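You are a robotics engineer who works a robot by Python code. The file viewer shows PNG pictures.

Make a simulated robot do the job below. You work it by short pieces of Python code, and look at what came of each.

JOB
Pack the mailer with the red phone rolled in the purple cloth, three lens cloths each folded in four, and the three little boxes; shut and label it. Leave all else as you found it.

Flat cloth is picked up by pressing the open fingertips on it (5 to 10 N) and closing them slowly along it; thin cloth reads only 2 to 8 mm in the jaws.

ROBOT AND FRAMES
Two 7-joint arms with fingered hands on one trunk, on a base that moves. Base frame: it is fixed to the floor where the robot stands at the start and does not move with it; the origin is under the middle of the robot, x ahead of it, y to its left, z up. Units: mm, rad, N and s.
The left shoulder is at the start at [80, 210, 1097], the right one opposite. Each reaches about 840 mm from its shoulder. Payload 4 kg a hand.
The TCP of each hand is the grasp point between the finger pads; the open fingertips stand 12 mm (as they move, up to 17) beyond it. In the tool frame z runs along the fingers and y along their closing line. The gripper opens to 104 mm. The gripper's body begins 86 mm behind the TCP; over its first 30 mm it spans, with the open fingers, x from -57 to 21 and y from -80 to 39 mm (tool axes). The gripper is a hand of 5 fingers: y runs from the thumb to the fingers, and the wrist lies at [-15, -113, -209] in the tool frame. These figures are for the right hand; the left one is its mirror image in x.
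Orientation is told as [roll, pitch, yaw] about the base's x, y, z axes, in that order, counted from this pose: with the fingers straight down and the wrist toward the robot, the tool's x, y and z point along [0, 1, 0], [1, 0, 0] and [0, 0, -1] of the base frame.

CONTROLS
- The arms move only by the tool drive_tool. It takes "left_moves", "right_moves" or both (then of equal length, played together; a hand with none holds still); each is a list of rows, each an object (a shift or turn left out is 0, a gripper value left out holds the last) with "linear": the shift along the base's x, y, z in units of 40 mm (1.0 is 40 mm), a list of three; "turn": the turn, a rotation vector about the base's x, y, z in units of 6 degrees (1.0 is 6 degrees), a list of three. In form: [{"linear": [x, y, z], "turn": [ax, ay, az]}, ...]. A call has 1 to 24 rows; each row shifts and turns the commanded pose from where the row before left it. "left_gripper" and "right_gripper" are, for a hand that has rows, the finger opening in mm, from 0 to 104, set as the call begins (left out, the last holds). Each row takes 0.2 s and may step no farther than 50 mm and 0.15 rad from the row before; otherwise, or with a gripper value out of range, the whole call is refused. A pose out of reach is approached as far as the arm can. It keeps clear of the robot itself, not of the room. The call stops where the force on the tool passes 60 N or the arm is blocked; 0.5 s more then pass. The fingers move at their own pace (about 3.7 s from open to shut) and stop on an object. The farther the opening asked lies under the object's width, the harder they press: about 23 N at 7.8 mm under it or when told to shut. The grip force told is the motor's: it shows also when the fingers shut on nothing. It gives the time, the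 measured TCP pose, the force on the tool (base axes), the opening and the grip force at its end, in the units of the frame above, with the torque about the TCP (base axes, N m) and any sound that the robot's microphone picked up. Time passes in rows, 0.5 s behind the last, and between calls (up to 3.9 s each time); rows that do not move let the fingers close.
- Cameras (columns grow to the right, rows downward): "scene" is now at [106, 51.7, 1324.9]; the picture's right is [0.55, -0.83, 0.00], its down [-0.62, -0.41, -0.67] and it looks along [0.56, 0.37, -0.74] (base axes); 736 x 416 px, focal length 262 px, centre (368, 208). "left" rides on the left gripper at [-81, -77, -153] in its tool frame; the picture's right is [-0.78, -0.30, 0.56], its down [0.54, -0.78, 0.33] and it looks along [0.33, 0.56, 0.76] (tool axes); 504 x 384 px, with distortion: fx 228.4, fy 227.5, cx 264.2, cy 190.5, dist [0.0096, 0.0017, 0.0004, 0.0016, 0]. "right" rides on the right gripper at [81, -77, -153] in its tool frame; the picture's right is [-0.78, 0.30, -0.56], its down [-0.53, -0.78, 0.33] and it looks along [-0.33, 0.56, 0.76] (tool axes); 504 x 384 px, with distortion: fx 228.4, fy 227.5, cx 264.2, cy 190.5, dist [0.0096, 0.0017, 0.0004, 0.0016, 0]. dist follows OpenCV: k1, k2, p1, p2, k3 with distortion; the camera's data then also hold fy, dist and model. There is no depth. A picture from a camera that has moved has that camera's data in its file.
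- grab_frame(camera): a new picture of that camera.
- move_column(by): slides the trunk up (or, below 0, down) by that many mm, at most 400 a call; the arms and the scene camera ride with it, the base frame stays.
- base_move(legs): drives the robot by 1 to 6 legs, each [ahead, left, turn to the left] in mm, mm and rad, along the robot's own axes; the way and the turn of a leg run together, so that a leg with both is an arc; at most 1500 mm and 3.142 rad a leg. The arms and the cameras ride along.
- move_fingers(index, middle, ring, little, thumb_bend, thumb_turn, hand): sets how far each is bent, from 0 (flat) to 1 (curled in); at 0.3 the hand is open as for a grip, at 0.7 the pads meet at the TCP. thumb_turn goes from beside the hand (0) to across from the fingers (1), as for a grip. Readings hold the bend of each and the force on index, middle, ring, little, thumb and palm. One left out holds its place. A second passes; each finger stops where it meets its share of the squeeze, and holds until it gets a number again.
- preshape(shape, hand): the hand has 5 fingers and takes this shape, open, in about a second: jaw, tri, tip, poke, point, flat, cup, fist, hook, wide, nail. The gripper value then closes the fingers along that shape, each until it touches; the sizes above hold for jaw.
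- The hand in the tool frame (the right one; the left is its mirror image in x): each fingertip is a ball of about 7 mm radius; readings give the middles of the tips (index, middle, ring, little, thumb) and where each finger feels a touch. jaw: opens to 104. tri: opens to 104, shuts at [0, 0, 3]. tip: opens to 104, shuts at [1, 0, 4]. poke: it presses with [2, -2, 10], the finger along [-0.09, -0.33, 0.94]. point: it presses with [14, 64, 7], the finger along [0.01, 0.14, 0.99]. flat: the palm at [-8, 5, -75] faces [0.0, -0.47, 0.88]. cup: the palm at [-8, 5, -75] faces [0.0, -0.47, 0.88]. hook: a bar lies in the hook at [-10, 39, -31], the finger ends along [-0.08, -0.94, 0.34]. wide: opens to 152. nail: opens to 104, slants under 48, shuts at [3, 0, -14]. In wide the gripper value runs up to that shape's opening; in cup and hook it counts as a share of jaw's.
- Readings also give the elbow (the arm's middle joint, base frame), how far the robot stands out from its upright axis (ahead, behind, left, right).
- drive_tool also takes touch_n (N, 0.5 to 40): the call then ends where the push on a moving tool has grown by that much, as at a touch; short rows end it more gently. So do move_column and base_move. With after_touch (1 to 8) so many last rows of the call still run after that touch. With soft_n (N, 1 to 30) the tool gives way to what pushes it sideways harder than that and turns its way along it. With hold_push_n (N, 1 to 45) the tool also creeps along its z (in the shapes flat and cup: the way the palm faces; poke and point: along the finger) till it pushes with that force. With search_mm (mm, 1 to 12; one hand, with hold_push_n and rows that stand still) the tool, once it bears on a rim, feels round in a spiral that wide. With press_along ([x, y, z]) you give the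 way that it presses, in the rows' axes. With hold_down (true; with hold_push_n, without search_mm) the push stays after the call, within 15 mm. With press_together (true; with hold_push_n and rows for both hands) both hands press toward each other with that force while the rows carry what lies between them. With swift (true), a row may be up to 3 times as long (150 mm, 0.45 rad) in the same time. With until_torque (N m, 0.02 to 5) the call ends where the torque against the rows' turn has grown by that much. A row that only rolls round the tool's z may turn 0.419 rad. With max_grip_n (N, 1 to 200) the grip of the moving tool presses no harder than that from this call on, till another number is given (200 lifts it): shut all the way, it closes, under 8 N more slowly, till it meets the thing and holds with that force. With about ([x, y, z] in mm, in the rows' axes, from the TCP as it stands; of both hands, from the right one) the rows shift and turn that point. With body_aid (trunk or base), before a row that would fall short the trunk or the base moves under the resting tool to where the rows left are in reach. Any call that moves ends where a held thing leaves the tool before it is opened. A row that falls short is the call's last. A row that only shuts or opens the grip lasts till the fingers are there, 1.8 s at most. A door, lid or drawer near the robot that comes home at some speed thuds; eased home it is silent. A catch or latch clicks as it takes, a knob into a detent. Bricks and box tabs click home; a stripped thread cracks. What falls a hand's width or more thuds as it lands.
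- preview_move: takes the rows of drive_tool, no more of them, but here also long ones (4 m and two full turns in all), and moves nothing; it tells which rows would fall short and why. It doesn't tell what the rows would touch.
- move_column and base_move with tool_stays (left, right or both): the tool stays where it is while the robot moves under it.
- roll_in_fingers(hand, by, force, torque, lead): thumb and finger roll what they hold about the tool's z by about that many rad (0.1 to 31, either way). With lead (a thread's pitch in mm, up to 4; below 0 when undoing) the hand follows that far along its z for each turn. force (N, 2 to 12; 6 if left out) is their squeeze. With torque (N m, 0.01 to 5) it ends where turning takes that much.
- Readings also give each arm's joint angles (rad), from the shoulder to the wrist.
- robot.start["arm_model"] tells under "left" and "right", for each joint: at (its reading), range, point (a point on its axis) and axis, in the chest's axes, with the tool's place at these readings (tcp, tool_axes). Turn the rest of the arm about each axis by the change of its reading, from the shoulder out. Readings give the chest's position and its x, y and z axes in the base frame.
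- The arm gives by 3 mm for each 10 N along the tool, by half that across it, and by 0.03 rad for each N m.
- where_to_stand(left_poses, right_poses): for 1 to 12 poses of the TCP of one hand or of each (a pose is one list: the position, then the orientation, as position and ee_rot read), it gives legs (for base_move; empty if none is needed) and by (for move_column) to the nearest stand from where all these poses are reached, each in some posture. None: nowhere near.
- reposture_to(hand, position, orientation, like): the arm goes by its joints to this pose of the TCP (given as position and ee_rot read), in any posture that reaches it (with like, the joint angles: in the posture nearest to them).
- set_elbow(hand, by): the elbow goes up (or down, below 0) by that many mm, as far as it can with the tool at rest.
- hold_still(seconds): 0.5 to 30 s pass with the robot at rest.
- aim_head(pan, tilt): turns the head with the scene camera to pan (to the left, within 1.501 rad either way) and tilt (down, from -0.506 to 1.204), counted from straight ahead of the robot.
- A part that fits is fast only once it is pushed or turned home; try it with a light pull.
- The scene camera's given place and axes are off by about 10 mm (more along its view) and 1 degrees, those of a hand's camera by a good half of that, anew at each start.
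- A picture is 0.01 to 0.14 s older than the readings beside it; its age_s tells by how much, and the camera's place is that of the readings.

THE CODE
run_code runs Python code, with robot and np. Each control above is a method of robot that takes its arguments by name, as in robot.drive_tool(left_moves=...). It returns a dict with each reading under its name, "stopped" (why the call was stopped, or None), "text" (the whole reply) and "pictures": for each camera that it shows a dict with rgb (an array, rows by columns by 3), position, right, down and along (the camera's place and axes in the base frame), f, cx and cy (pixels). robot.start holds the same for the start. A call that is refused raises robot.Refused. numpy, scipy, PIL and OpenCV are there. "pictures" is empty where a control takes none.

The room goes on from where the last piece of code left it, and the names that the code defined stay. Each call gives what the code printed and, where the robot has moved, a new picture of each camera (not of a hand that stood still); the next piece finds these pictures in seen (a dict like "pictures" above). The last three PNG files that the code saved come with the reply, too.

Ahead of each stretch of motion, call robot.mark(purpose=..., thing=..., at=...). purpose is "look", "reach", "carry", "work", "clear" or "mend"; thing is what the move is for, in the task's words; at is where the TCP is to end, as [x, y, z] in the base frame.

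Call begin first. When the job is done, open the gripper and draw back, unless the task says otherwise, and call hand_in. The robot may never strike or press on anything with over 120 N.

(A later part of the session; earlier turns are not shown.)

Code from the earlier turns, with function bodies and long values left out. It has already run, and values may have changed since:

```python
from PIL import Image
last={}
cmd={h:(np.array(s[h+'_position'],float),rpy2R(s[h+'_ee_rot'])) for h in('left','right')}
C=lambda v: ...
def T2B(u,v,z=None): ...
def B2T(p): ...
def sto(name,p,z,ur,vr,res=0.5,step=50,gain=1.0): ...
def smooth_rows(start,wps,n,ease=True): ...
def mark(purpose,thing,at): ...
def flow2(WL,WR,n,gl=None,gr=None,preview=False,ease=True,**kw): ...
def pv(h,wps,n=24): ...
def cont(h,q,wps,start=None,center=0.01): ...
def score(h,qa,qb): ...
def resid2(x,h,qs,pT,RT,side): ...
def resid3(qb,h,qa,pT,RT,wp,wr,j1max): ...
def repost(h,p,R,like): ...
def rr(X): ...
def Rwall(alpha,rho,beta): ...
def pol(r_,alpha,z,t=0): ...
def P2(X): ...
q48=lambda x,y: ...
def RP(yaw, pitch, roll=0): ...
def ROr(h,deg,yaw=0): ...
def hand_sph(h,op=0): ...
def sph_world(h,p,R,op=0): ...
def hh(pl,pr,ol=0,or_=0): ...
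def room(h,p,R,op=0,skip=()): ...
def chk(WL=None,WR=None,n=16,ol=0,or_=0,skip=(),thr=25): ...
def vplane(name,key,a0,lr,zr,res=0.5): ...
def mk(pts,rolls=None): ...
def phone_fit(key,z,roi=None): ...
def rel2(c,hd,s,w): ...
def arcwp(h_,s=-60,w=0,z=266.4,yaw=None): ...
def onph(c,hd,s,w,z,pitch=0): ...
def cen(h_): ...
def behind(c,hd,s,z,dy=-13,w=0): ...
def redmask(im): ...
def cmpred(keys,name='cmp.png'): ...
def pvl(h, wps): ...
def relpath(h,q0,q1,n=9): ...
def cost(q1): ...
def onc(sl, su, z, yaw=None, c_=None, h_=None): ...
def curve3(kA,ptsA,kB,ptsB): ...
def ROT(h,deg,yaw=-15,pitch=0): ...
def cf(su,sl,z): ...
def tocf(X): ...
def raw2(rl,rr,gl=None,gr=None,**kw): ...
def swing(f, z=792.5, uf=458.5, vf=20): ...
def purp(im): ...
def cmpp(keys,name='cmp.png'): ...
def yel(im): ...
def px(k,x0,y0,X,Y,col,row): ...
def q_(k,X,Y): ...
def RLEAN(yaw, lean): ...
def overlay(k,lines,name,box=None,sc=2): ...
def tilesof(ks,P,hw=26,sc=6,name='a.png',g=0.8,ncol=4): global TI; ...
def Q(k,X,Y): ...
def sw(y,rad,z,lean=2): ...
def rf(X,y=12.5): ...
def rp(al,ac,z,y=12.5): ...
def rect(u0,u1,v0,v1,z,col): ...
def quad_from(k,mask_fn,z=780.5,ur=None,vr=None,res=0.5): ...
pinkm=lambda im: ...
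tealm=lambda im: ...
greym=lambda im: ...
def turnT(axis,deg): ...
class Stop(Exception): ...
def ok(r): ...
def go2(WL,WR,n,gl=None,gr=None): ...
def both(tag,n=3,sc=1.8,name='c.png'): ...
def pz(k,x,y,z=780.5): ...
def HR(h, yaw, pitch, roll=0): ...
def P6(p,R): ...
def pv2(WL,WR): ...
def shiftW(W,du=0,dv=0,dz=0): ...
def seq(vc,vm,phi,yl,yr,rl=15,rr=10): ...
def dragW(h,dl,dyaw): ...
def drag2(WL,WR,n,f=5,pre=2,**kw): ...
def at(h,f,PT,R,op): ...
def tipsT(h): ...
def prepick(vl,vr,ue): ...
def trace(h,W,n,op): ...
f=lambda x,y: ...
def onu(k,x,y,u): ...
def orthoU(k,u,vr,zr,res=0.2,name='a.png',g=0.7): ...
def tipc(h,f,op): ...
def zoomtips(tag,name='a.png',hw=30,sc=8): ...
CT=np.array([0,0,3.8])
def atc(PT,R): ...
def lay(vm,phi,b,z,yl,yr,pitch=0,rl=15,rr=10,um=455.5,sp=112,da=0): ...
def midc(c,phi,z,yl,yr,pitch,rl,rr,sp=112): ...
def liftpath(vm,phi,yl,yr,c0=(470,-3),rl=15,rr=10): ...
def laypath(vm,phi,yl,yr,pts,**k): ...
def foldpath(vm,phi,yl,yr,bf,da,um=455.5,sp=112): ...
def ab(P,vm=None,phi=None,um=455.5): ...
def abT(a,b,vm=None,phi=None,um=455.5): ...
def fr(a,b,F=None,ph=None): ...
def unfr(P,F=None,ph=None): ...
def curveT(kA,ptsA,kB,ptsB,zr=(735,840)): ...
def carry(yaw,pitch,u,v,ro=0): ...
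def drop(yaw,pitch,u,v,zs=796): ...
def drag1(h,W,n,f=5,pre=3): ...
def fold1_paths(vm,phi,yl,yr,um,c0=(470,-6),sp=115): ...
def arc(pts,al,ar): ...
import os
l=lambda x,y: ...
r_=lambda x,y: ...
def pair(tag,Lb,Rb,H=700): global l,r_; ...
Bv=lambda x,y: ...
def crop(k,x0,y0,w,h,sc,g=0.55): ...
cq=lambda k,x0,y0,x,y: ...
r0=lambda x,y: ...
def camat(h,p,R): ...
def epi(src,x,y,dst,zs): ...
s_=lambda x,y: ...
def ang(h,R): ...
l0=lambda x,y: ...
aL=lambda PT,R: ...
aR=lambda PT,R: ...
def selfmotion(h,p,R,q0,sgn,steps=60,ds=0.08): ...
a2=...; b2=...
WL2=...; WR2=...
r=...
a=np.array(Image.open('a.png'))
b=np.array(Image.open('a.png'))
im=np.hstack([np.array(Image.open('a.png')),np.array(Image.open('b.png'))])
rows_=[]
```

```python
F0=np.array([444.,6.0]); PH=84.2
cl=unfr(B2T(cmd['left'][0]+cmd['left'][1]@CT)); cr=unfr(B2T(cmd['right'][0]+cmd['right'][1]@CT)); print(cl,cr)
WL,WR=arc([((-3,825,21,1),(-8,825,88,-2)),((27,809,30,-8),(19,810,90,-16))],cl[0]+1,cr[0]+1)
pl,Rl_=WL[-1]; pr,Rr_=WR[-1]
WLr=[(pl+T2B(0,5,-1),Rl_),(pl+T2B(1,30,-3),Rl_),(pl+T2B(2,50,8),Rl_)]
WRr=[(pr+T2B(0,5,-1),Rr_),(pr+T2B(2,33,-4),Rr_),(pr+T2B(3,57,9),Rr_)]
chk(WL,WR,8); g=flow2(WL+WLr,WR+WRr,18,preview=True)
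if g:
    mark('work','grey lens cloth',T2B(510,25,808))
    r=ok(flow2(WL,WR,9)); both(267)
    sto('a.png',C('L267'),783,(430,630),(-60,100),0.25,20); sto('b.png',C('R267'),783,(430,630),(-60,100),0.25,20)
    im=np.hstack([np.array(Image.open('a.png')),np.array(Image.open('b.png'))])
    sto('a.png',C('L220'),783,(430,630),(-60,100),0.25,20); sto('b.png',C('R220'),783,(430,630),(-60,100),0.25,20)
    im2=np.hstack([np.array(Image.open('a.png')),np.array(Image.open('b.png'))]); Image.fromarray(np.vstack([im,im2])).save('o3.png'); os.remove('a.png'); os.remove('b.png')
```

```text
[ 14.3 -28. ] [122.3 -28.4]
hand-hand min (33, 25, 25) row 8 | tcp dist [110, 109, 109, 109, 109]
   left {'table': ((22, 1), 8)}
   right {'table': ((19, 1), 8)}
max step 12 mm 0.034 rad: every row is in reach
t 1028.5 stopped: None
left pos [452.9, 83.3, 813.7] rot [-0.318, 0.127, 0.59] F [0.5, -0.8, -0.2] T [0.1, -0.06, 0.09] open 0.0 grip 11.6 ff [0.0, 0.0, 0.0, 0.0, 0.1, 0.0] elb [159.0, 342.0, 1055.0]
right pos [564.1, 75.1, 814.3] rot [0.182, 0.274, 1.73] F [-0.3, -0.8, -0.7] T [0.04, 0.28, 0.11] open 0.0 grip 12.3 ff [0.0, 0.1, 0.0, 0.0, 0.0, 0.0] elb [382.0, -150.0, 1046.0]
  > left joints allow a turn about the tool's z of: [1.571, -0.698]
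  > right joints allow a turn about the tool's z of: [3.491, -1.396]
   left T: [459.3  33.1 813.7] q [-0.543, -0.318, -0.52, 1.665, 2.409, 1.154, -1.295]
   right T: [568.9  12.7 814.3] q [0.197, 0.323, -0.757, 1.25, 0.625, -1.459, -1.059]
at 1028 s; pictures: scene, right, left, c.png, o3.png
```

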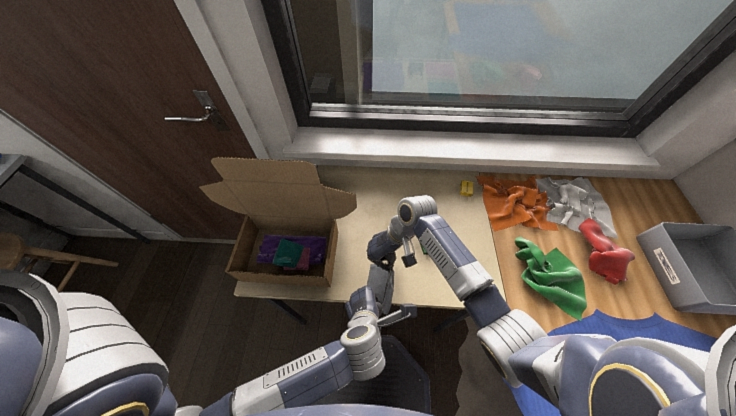

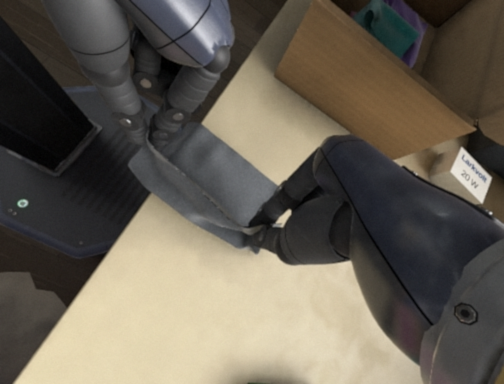

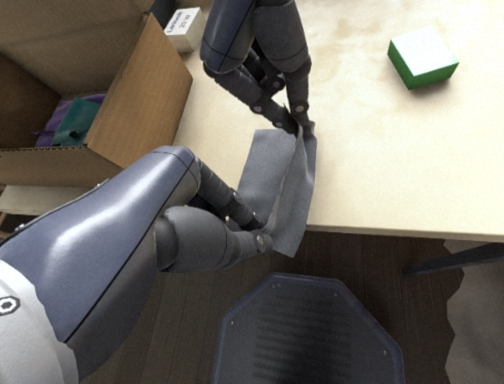

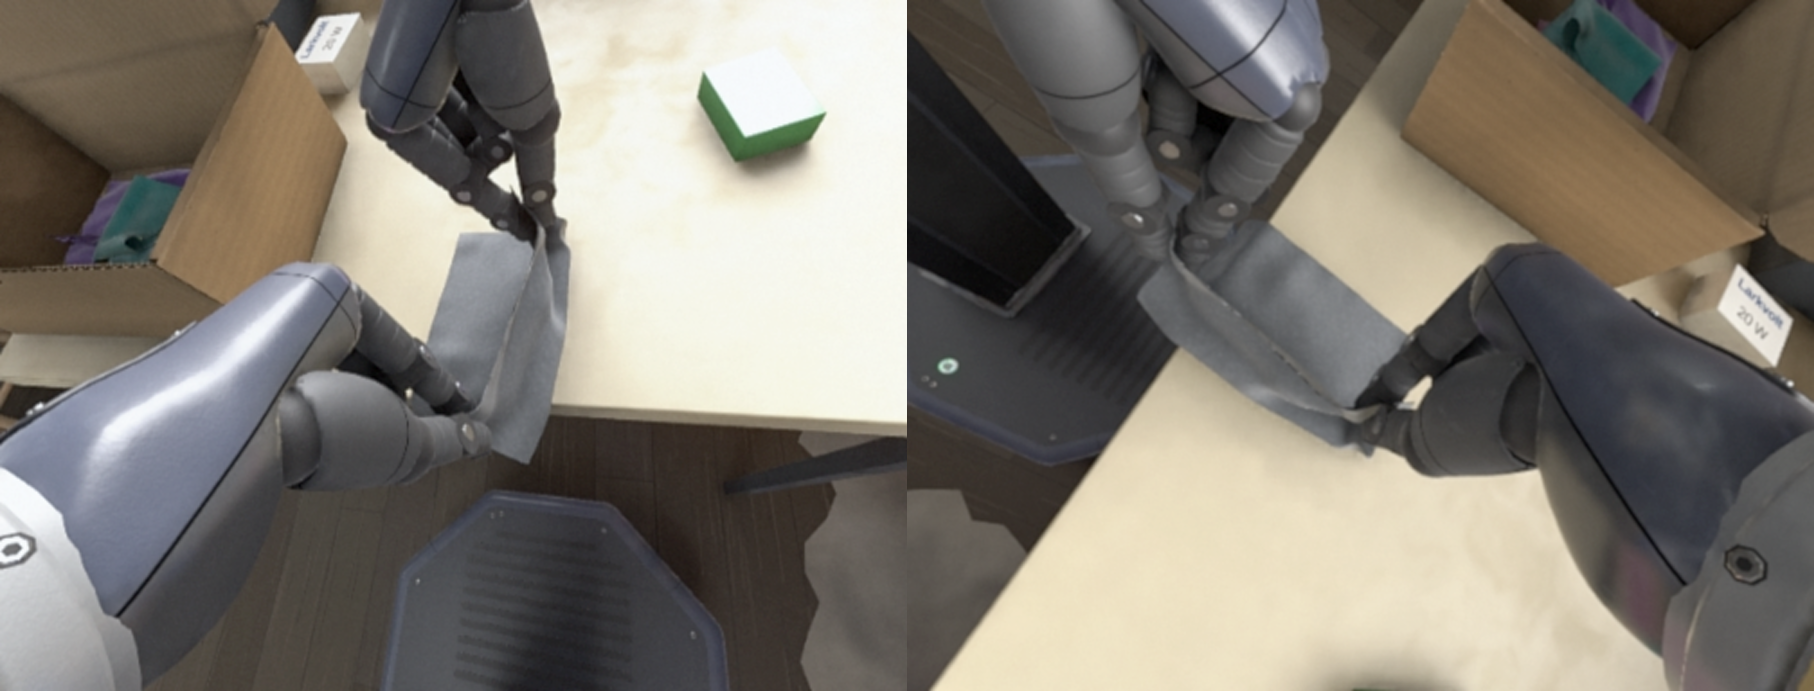

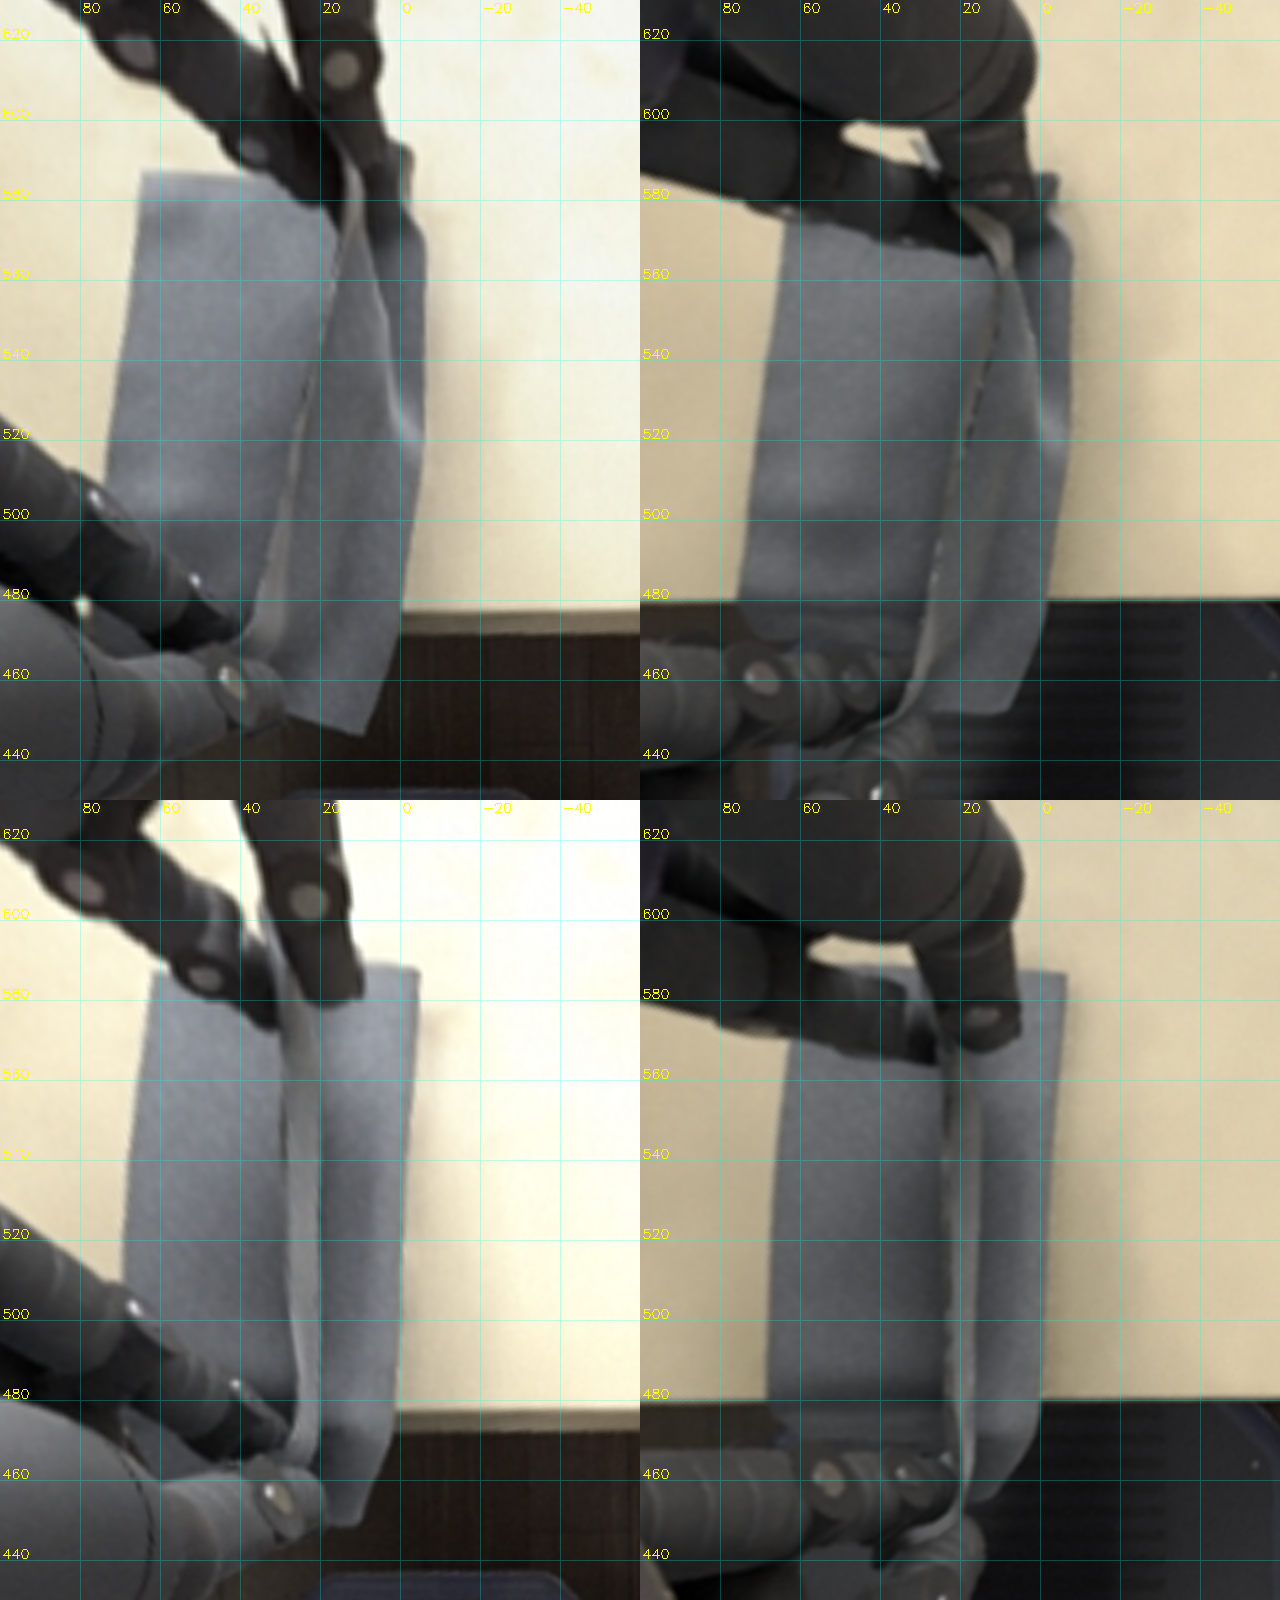

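```python
WL,WR=arc([((41,809,31,-8),(37,811,91,-16))],cl[0]+1,cr[0]+1)
chk(WL,WR,4)
r=ok(flow2(WL,WR,4)); both(268)
sto('a.png',C('L268'),783,(430,630),(-60,100),0.25,20); sto('b.png',C('R268'),783,(430,630),(-60,100),0.25,20)
im=np.hstack([np.array(Image.open('a.png')),np.array(Image.open('b.png'))]); Image.fromarray(im).save('o3.png'); os.remove('a.png'); os.remove('b.png')
```

```text
hand-hand min (33, 25, 25) row 0 | tcp dist [109, 109, 109]
   left {'table': ((21, 1), 2)}
   right {'table': ((19, 1), 0)}
t 1029.8 stopped: None
left pos [453.4, 97.2, 813.6] rot [-0.316, 0.127, 0.609] F [1.9, -1.7, 1.0] T [0.14, 0.3, -0.07] open 0.0 grip 12.1 ff [0.1, 0.1, 0.0, 0.1, 0.0, 0.1] elb [149.0, 345.0, 1060.0]
right pos [564.2, 93.3, 815.4] rot [0.183, 0.272, 1.745] F [-1.2, -0.2, 0.0] T [-0.07, -0.06, 0.06] open 0.0 grip 11.6 ff [0.1, 0.0, 0.0, 0.0, 0.0, 0.1] elb [395.0, -146.0, 1049.0]
  > left joints allow a turn about the tool's z of: [1.571, -0.873]
  > right joints allow a turn about the tool's z of: [3.316, -1.222]
   left T: [461.3  46.9 813.6] q [-0.534, -0.354, -0.482, 1.689, 2.405, 1.127, -1.312]
   right T: [571.   30.8 815.4] q [0.133, 0.363, -0.763, 1.211, 0.654, -1.436, -1.023]
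at 1030 s; pictures: scene, right, left, c.png, o3.png
```

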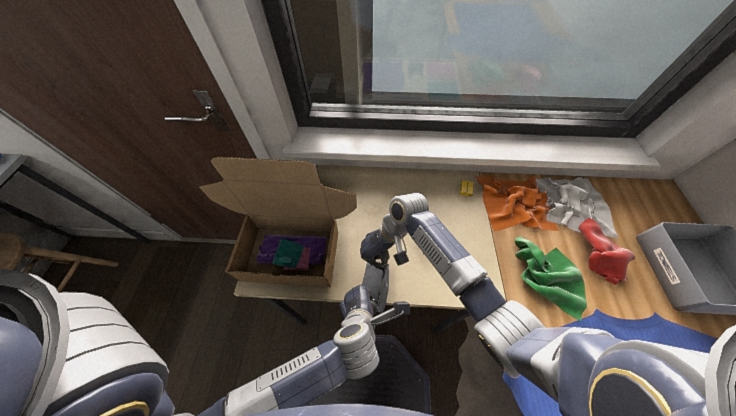

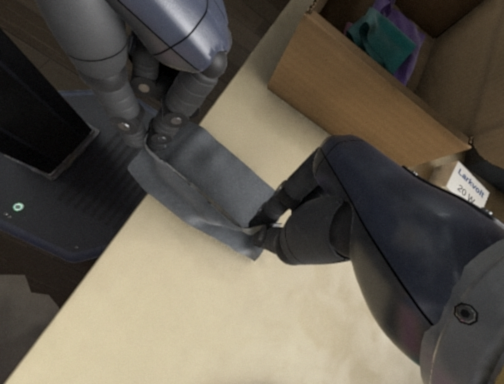

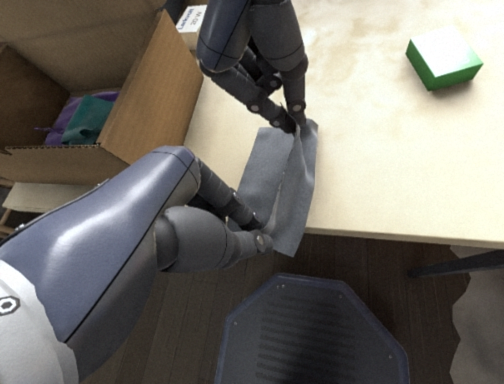

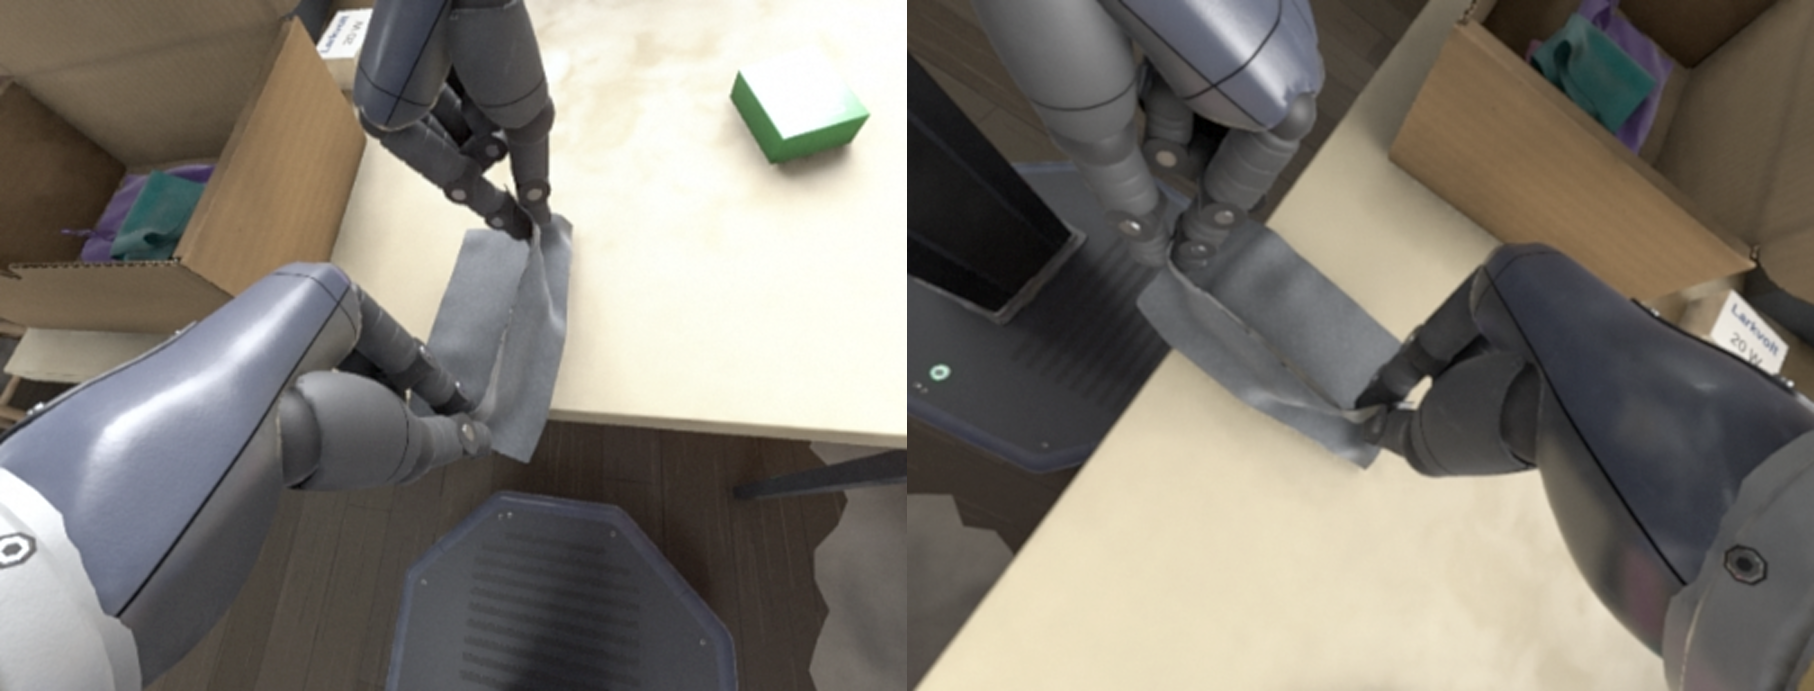

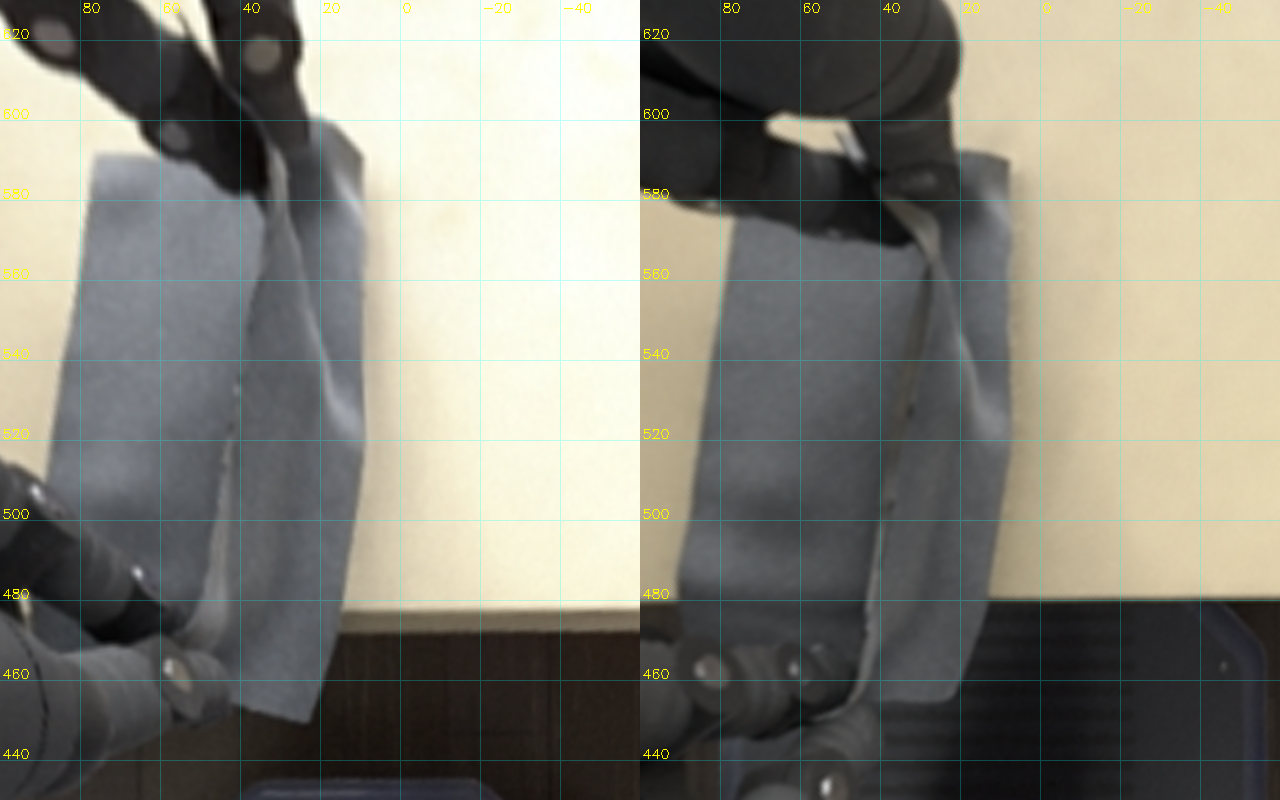

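```python
F0=np.array([444.,26.9]); PH=83
cl=unfr(B2T(cmd['left'][0]+cmd['left'][1]@CT)); cr=unfr(B2T(cmd['right'][0]+cmd['right'][1]@CT)); print(cl,cr)
WL,WR=arc([((12,828,28,-3),(10,822,89,-9)),((1,843,25,1),(0,833,88,-3))],cl[0],cr[0])
chk(WL,WR,6)
if flow2(WL,WR,6,preview=True):
    r=ok(flow2(WL,WR,6)); both(269)
    sto('a.png',C('L269'),781,(430,630),(-40,120),0.25,20); sto('b.png',C('R269'),781,(430,630),(-40,120),0.25,20)
    im=np.hstack([np.array(Image.open('a.png')),np.array(Image.open('b.png'))]); Image.fromarray(im).save('o3.png'); os.remove('a.png'); os.remove('b.png')
```

```text
[17.  20.6] [125.   18.8]
hand-hand min (33, 25, 25) row 0 | tcp dist [109, 109, 110, 110]
   left {'table': ((21, 1), 0)}
   right {'table': ((20, 1), 0)}
max step 8 mm 0.051 rad: every row is in reach
t 1031.3 stopped: None
left pos [452.2, 77.2, 847.2] rot [-0.316, -0.014, 0.553] F [-1.0, 0.9, -1.9] T [-0.09, -0.41, -0.08] open 0.0 grip 12.3 ff [0.1, 0.1, 0.1, 0.1, 0.0, 0.0] elb [168.0, 348.0, 1053.0]
right pos [564.0, 72.8, 837.1] rot [0.178, 0.054, 1.656] F [-0.5, -0.2, 1.6] T [-0.23, 0.12, 0.09] open 0.0 grip 12.1 ff [0.0, 0.0, 0.0, 0.0, 0.1, 0.0] elb [351.0, -153.0, 1038.0]
  > left joints allow a turn about the tool's z of: [1.571, -0.873]
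  > right joints allow a turn about the tool's z of: [2.793, -2.269]
   left T: [457.9  27.1 847.2] q [-0.611, -0.305, -0.592, 1.716, 2.255, 1.281, -1.246]
   right T: [568.6  10.5 837.1] q [0.325, 0.229, -0.663, 1.351, 0.752, -1.482, -1.201]
at 1031 s; pictures: scene, right, left, c.png, o3.png
```

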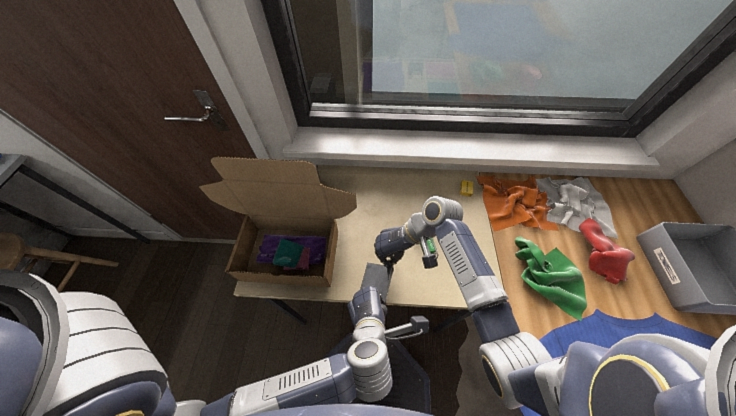

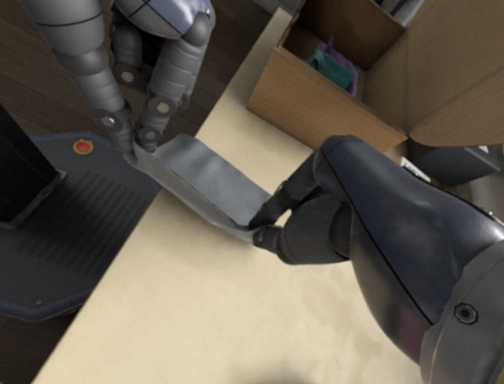

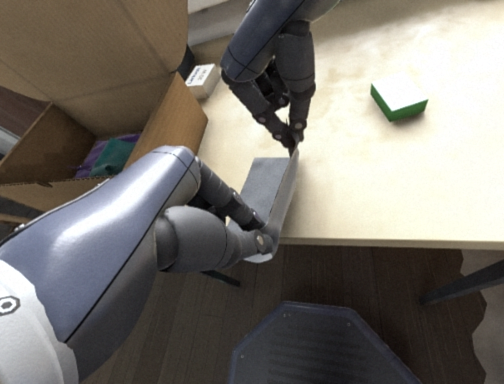

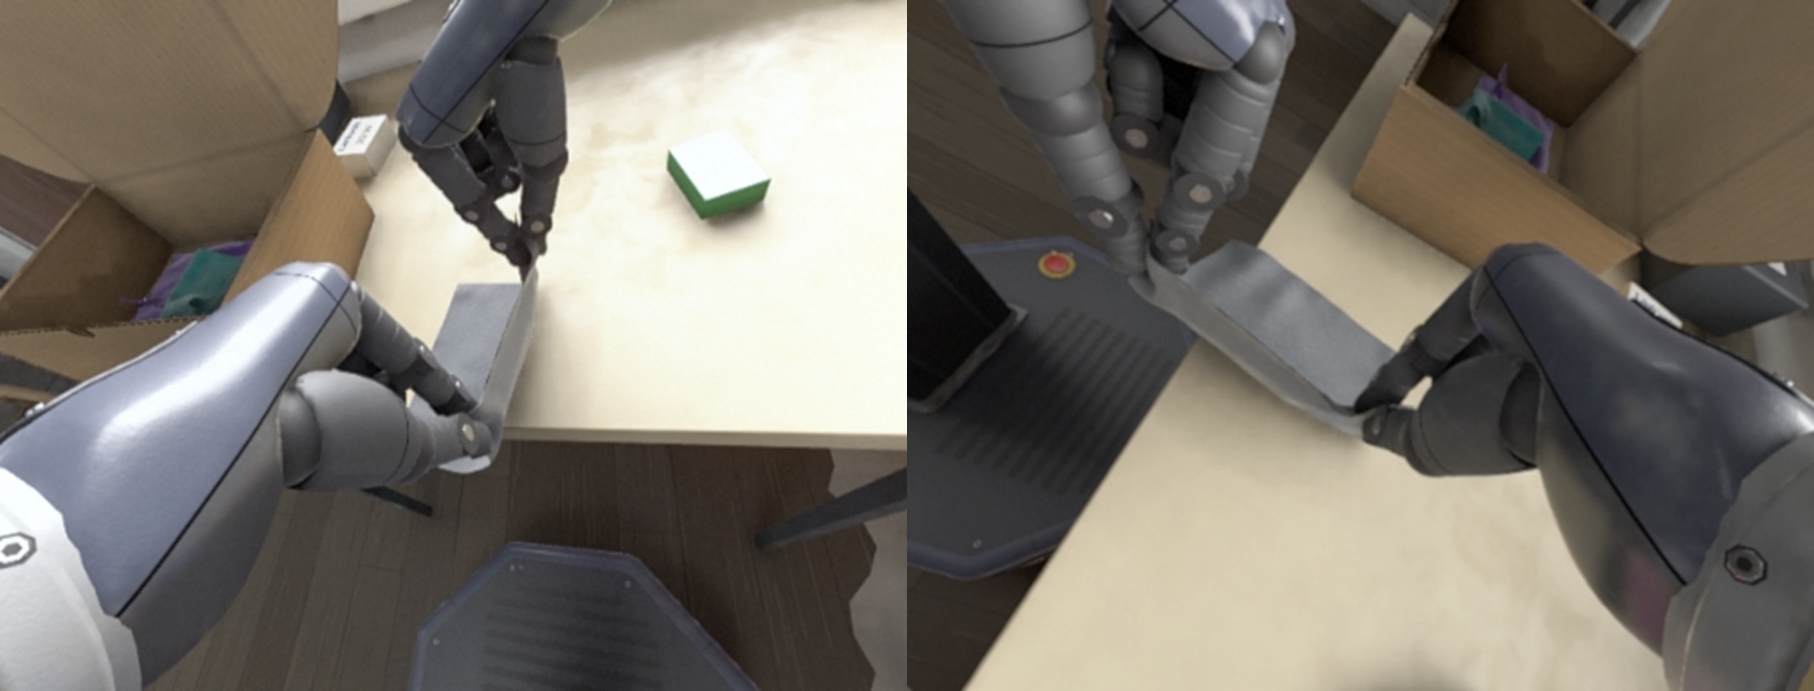

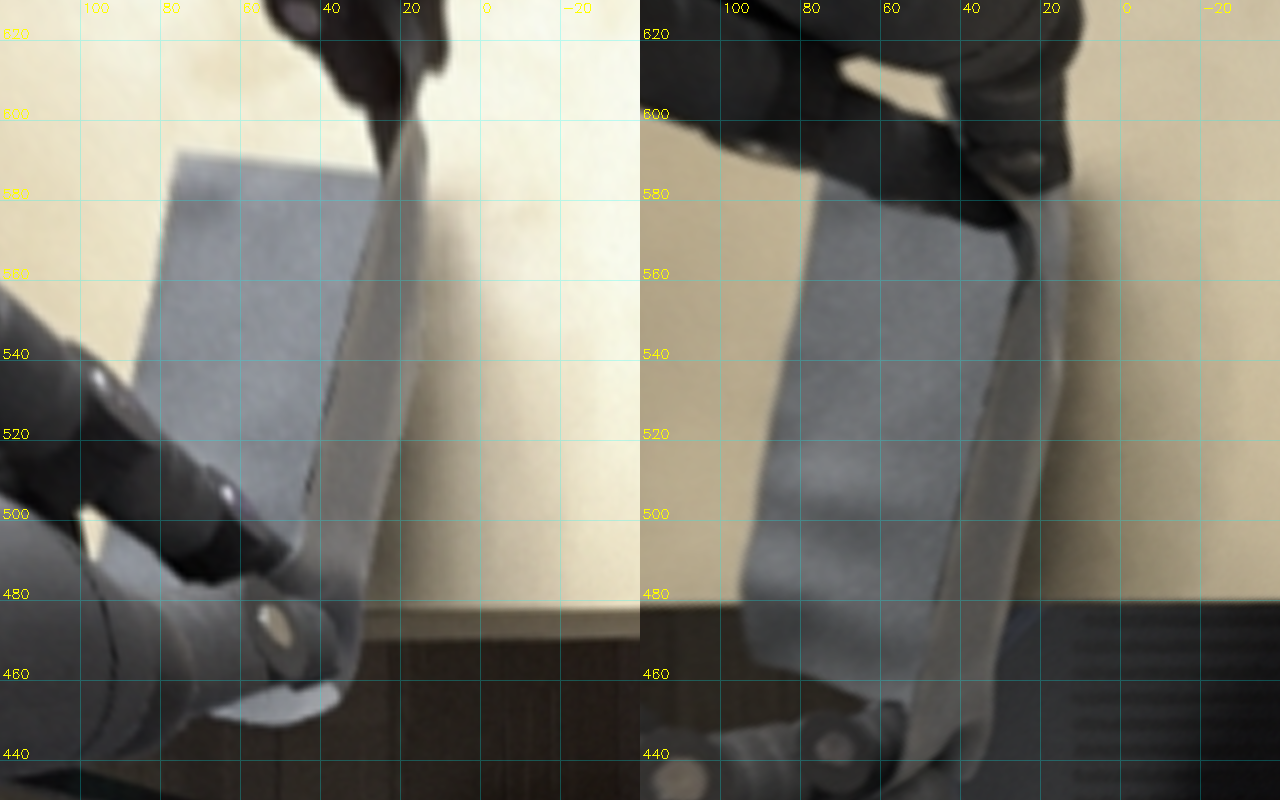

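```python
F0=np.array([444.,33.5]); PH=80
cl=unfr(B2T(cmd['left'][0]+cmd['left'][1]@CT)); cr=unfr(B2T(cmd['right'][0]+cmd['right'][1]@CT)); print(cl,cr)
WL,WR=arc([((11,833,26,-3),(10,823,87,-9)),((27,818,28,-8),(19,811,88,-16))],cl[0],cr[0])
chk(WL,WR,6)
if flow2(WL,WR,7,preview=True):
    r=ok(flow2(WL,WR,7)); both(270)
    sto('a.png',C('L270'),783,(430,630),(-40,120),0.25,20); sto('b.png',C('R270'),783,(430,630),(-40,120),0.25,20)
    im=np.hstack([np.array(Image.open('a.png')),np.array(Image.open('b.png'))]); Image.fromarray(im).save('o3.png'); os.remove('a.png'); os.remove('b.png')
```

```text
[18.1 -4.6] [126.   0.]
hand-hand min (32, 25, 25) row 6 | tcp dist [110, 110, 109, 109]
   left {}
   right {'table': ((20, 1), 6)}
max step 7 mm 0.040 rad: every row is in reach
t 1033.2 stopped: None
left pos [455.5, 109.5, 822.5] rot [-0.316, 0.126, 0.552] F [0.4, -0.4, 2.7] T [0.01, 0.27, -0.05] open 0.0 grip 11.7 ff [0.0, 0.1, 0.0, 0.0, 0.1, 0.0] elb [139.0, 354.0, 1065.0]
right pos [565.6, 93.6, 814.9] rot [0.185, 0.272, 1.695] F [-1.7, -1.5, 1.6] T [0.05, -0.18, -0.03] open 0.0 grip 11.7 ff [0.1, 0.0, 0.1, 0.1, 0.1, 0.1] elb [392.0, -146.0, 1048.0]
  > left joints allow a turn about the tool's z of: [1.571, -0.873]
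  > right joints allow a turn about the tool's z of: [3.316, -1.222]
   left T: [464.8  58.9 822.5] q [-0.572, -0.4, -0.394, 1.756, 2.445, 1.077, -1.424]
   right T: [572.5  31.  814.9] q [0.136, 0.351, -0.749, 1.222, 0.644, -1.424, -0.986]
at 1033 s; pictures: scene, right, left, c.png, o3.png
```

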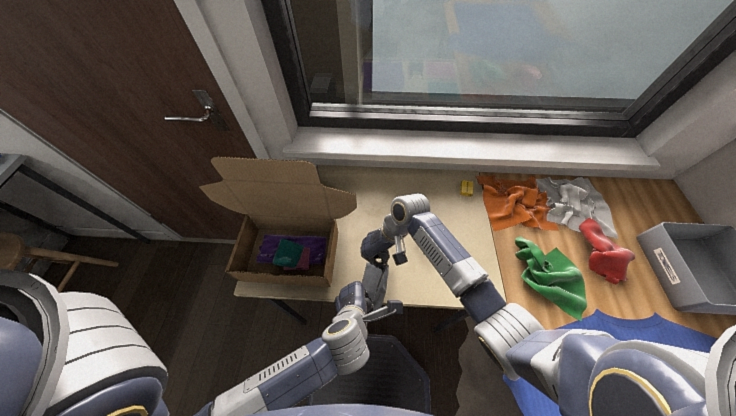

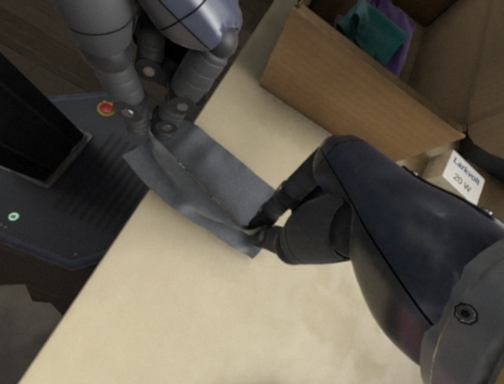

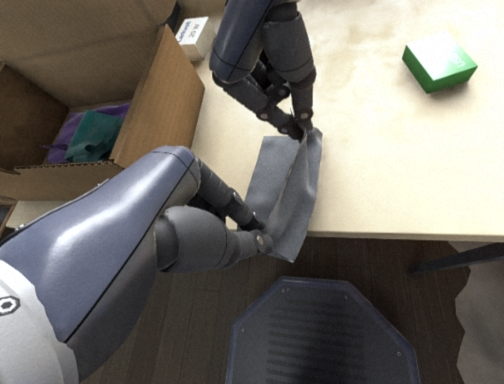

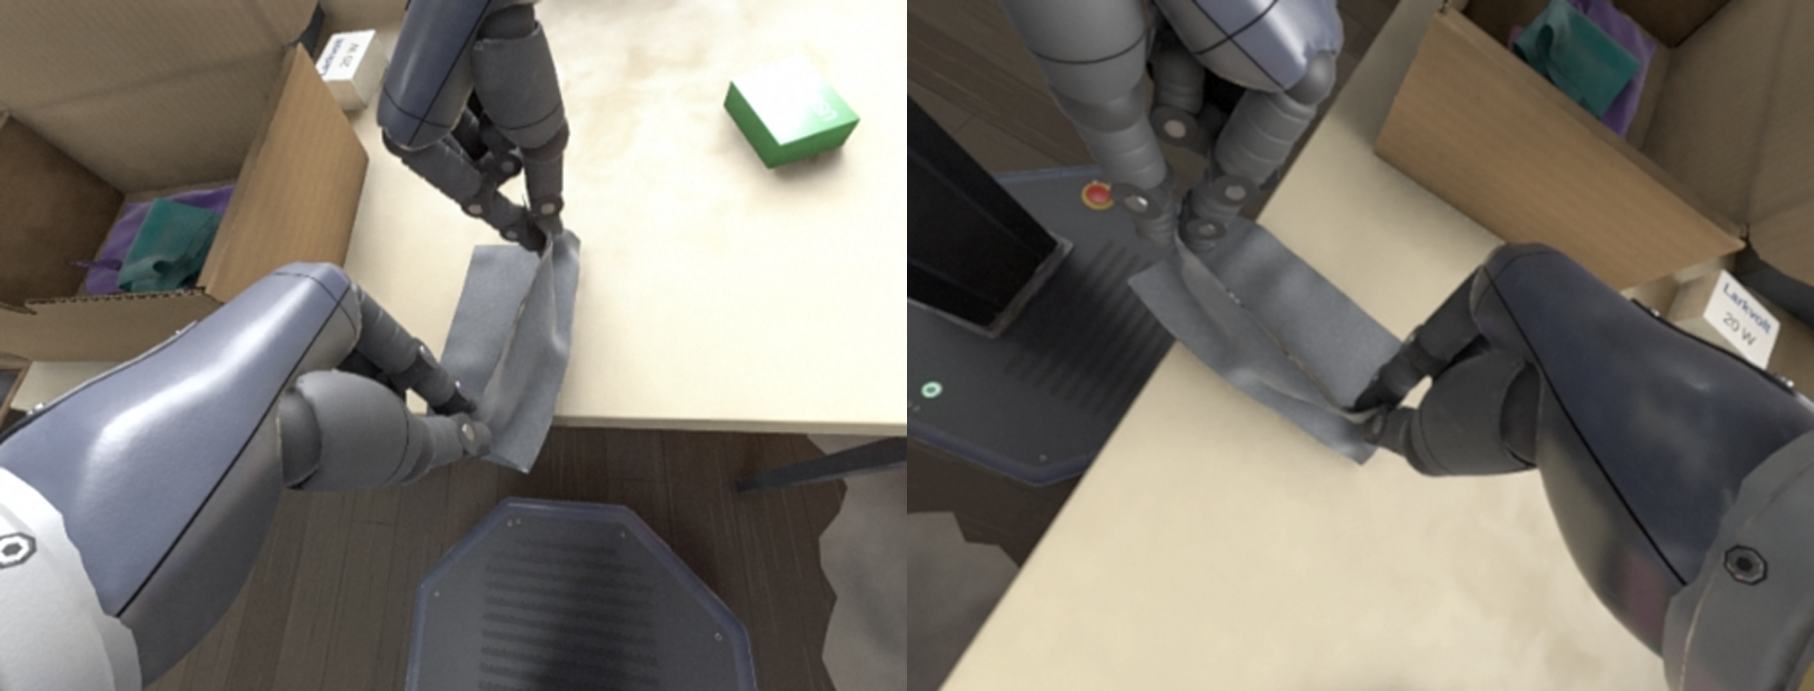

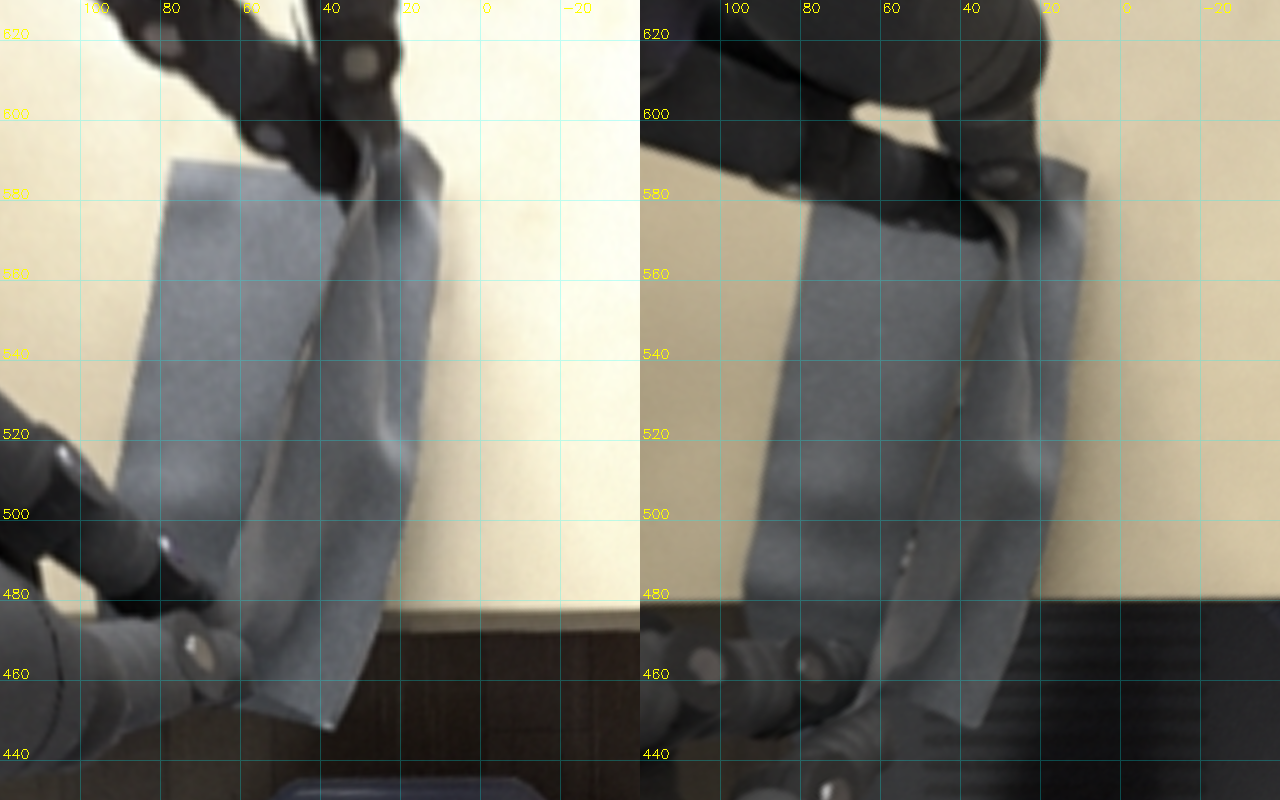

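```python
pl,Rl_=cmd['left']; pr,Rr_=cmd['right']
db=lambda b,z:T2B(b*np.cos(np.radians(84)),b*np.sin(np.radians(84)),z)
WL=[(pl+db(5,-3),Rl_),(pl+db(29,-11),Rl_),(pl+db(48,0),Rl_)]
WR=[(pr+db(5,-1),Rr_),(pr+db(33,-5),Rr_),(pr+db(55,9),Rr_)]
chk(WL,WR,9,24,20); g=flow2(WL,WR,9,preview=True)
```

```text
hand-hand min (32, 25, 25) row 0 | tcp dist [109, 109, 108, 108, 108]
   left {'front': ((-1, 11), 9), 'rightw': ((-1, 11), 9), 'table': ((13, 2), 5)}
   right {'rightw': ((14, 7), 9), 'table': ((12, 1), 4)}
max step 8 mm 0.000 rad: every row is in reach
at 1033 s; pictures: scene
```

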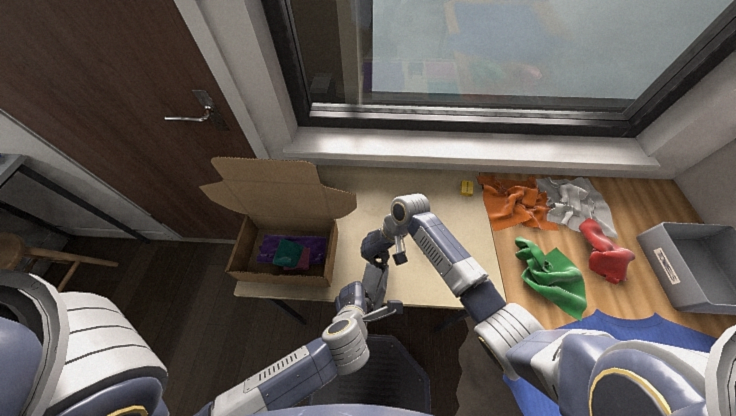

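```python
WL=[(pl+T2B(0,5,-3),Rl_),(pl+T2B(0,28,-11),Rl_),(pl+T2B(-12,44,-3),HR('left',24,-3,16))]
WR=[(pr+db(5,-1),Rr_),(pr+db(33,-5),Rr_),(pr+db(53,9),Rr_)]
chk(WL,WR,9,24,20); g=flow2(WL,WR,9,preview=True)
Pq=smooth_rows(cmd['left'],WL,9)[2]; m=min(room('left',*x,24,())[k][0] for x in Pq for k in('front','rightw')); print(m)
if g and m>=8:
    mark('clear','grey lens cloth',WR[-1][0])
    r=ok(flow2(WL,WR,9,gl=24,gr=20)); both(271)
    sto('a.png',C('L271'),783,(430,630),(-40,120),0.25,20); sto('b.png',C('R271'),783,(430,630),(-40,120),0.25,20)
    im=np.hstack([np.array(Image.open('a.png')),np.array(Image.open('b.png'))]); Image.fromarray(im).save('o3.png'); os.remove('a.png'); os.remove('b.png')
```

```text
hand-hand min (32, 25, 25) row 0 | tcp dist [109, 110, 112, 116, 123]
   left {'front': ((12, 13), 5), 'rightw': ((12, 13), 5), 'table': ((13, 1), 4)}
   right {'rightw': ((16, 7), 9), 'table': ((12, 1), 4)}
max step 9 mm 0.025 rad: every row is in reach
12
t 1035.4 stopped: None
left pos [438.4, 152.1, 818.7] rot [-0.281, 0.049, 0.517] F [-0.8, -1.1, -0.1] T [0.18, -0.13, -0.03] open 23.8 grip 0.1 ff [0.1, 0.1, 0.0, 0.1, 0.0, 0.0] elb [106.0, 373.0, 1088.0]
right pos [565.2, 146.7, 824.1] rot [0.185, 0.271, 1.693] F [-1.5, -2.4, -0.6] T [0.2, 0.01, -0.07] open 20.2 grip 0.1 ff [0.1, 0.0, 0.0, 0.0, 0.1, 0.0] elb [422.0, -125.0, 1059.0]
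  > left joints allow a turn about the tool's z of: [1.745, -1.396]
  > right joints allow a turn about the tool's z of: [2.793, -1.047]
   left T: [452.4 103.1 818.7] q [-0.595, -0.546, -0.319, 1.801, 2.33, 0.97, -1.431]
   right T: [577.9  83.8 824.1] q [-0.04, 0.457, -0.749, 1.131, 0.702, -1.361, -0.852]
at 1035 s; pictures: scene, right, left, c.png, o3.png
```

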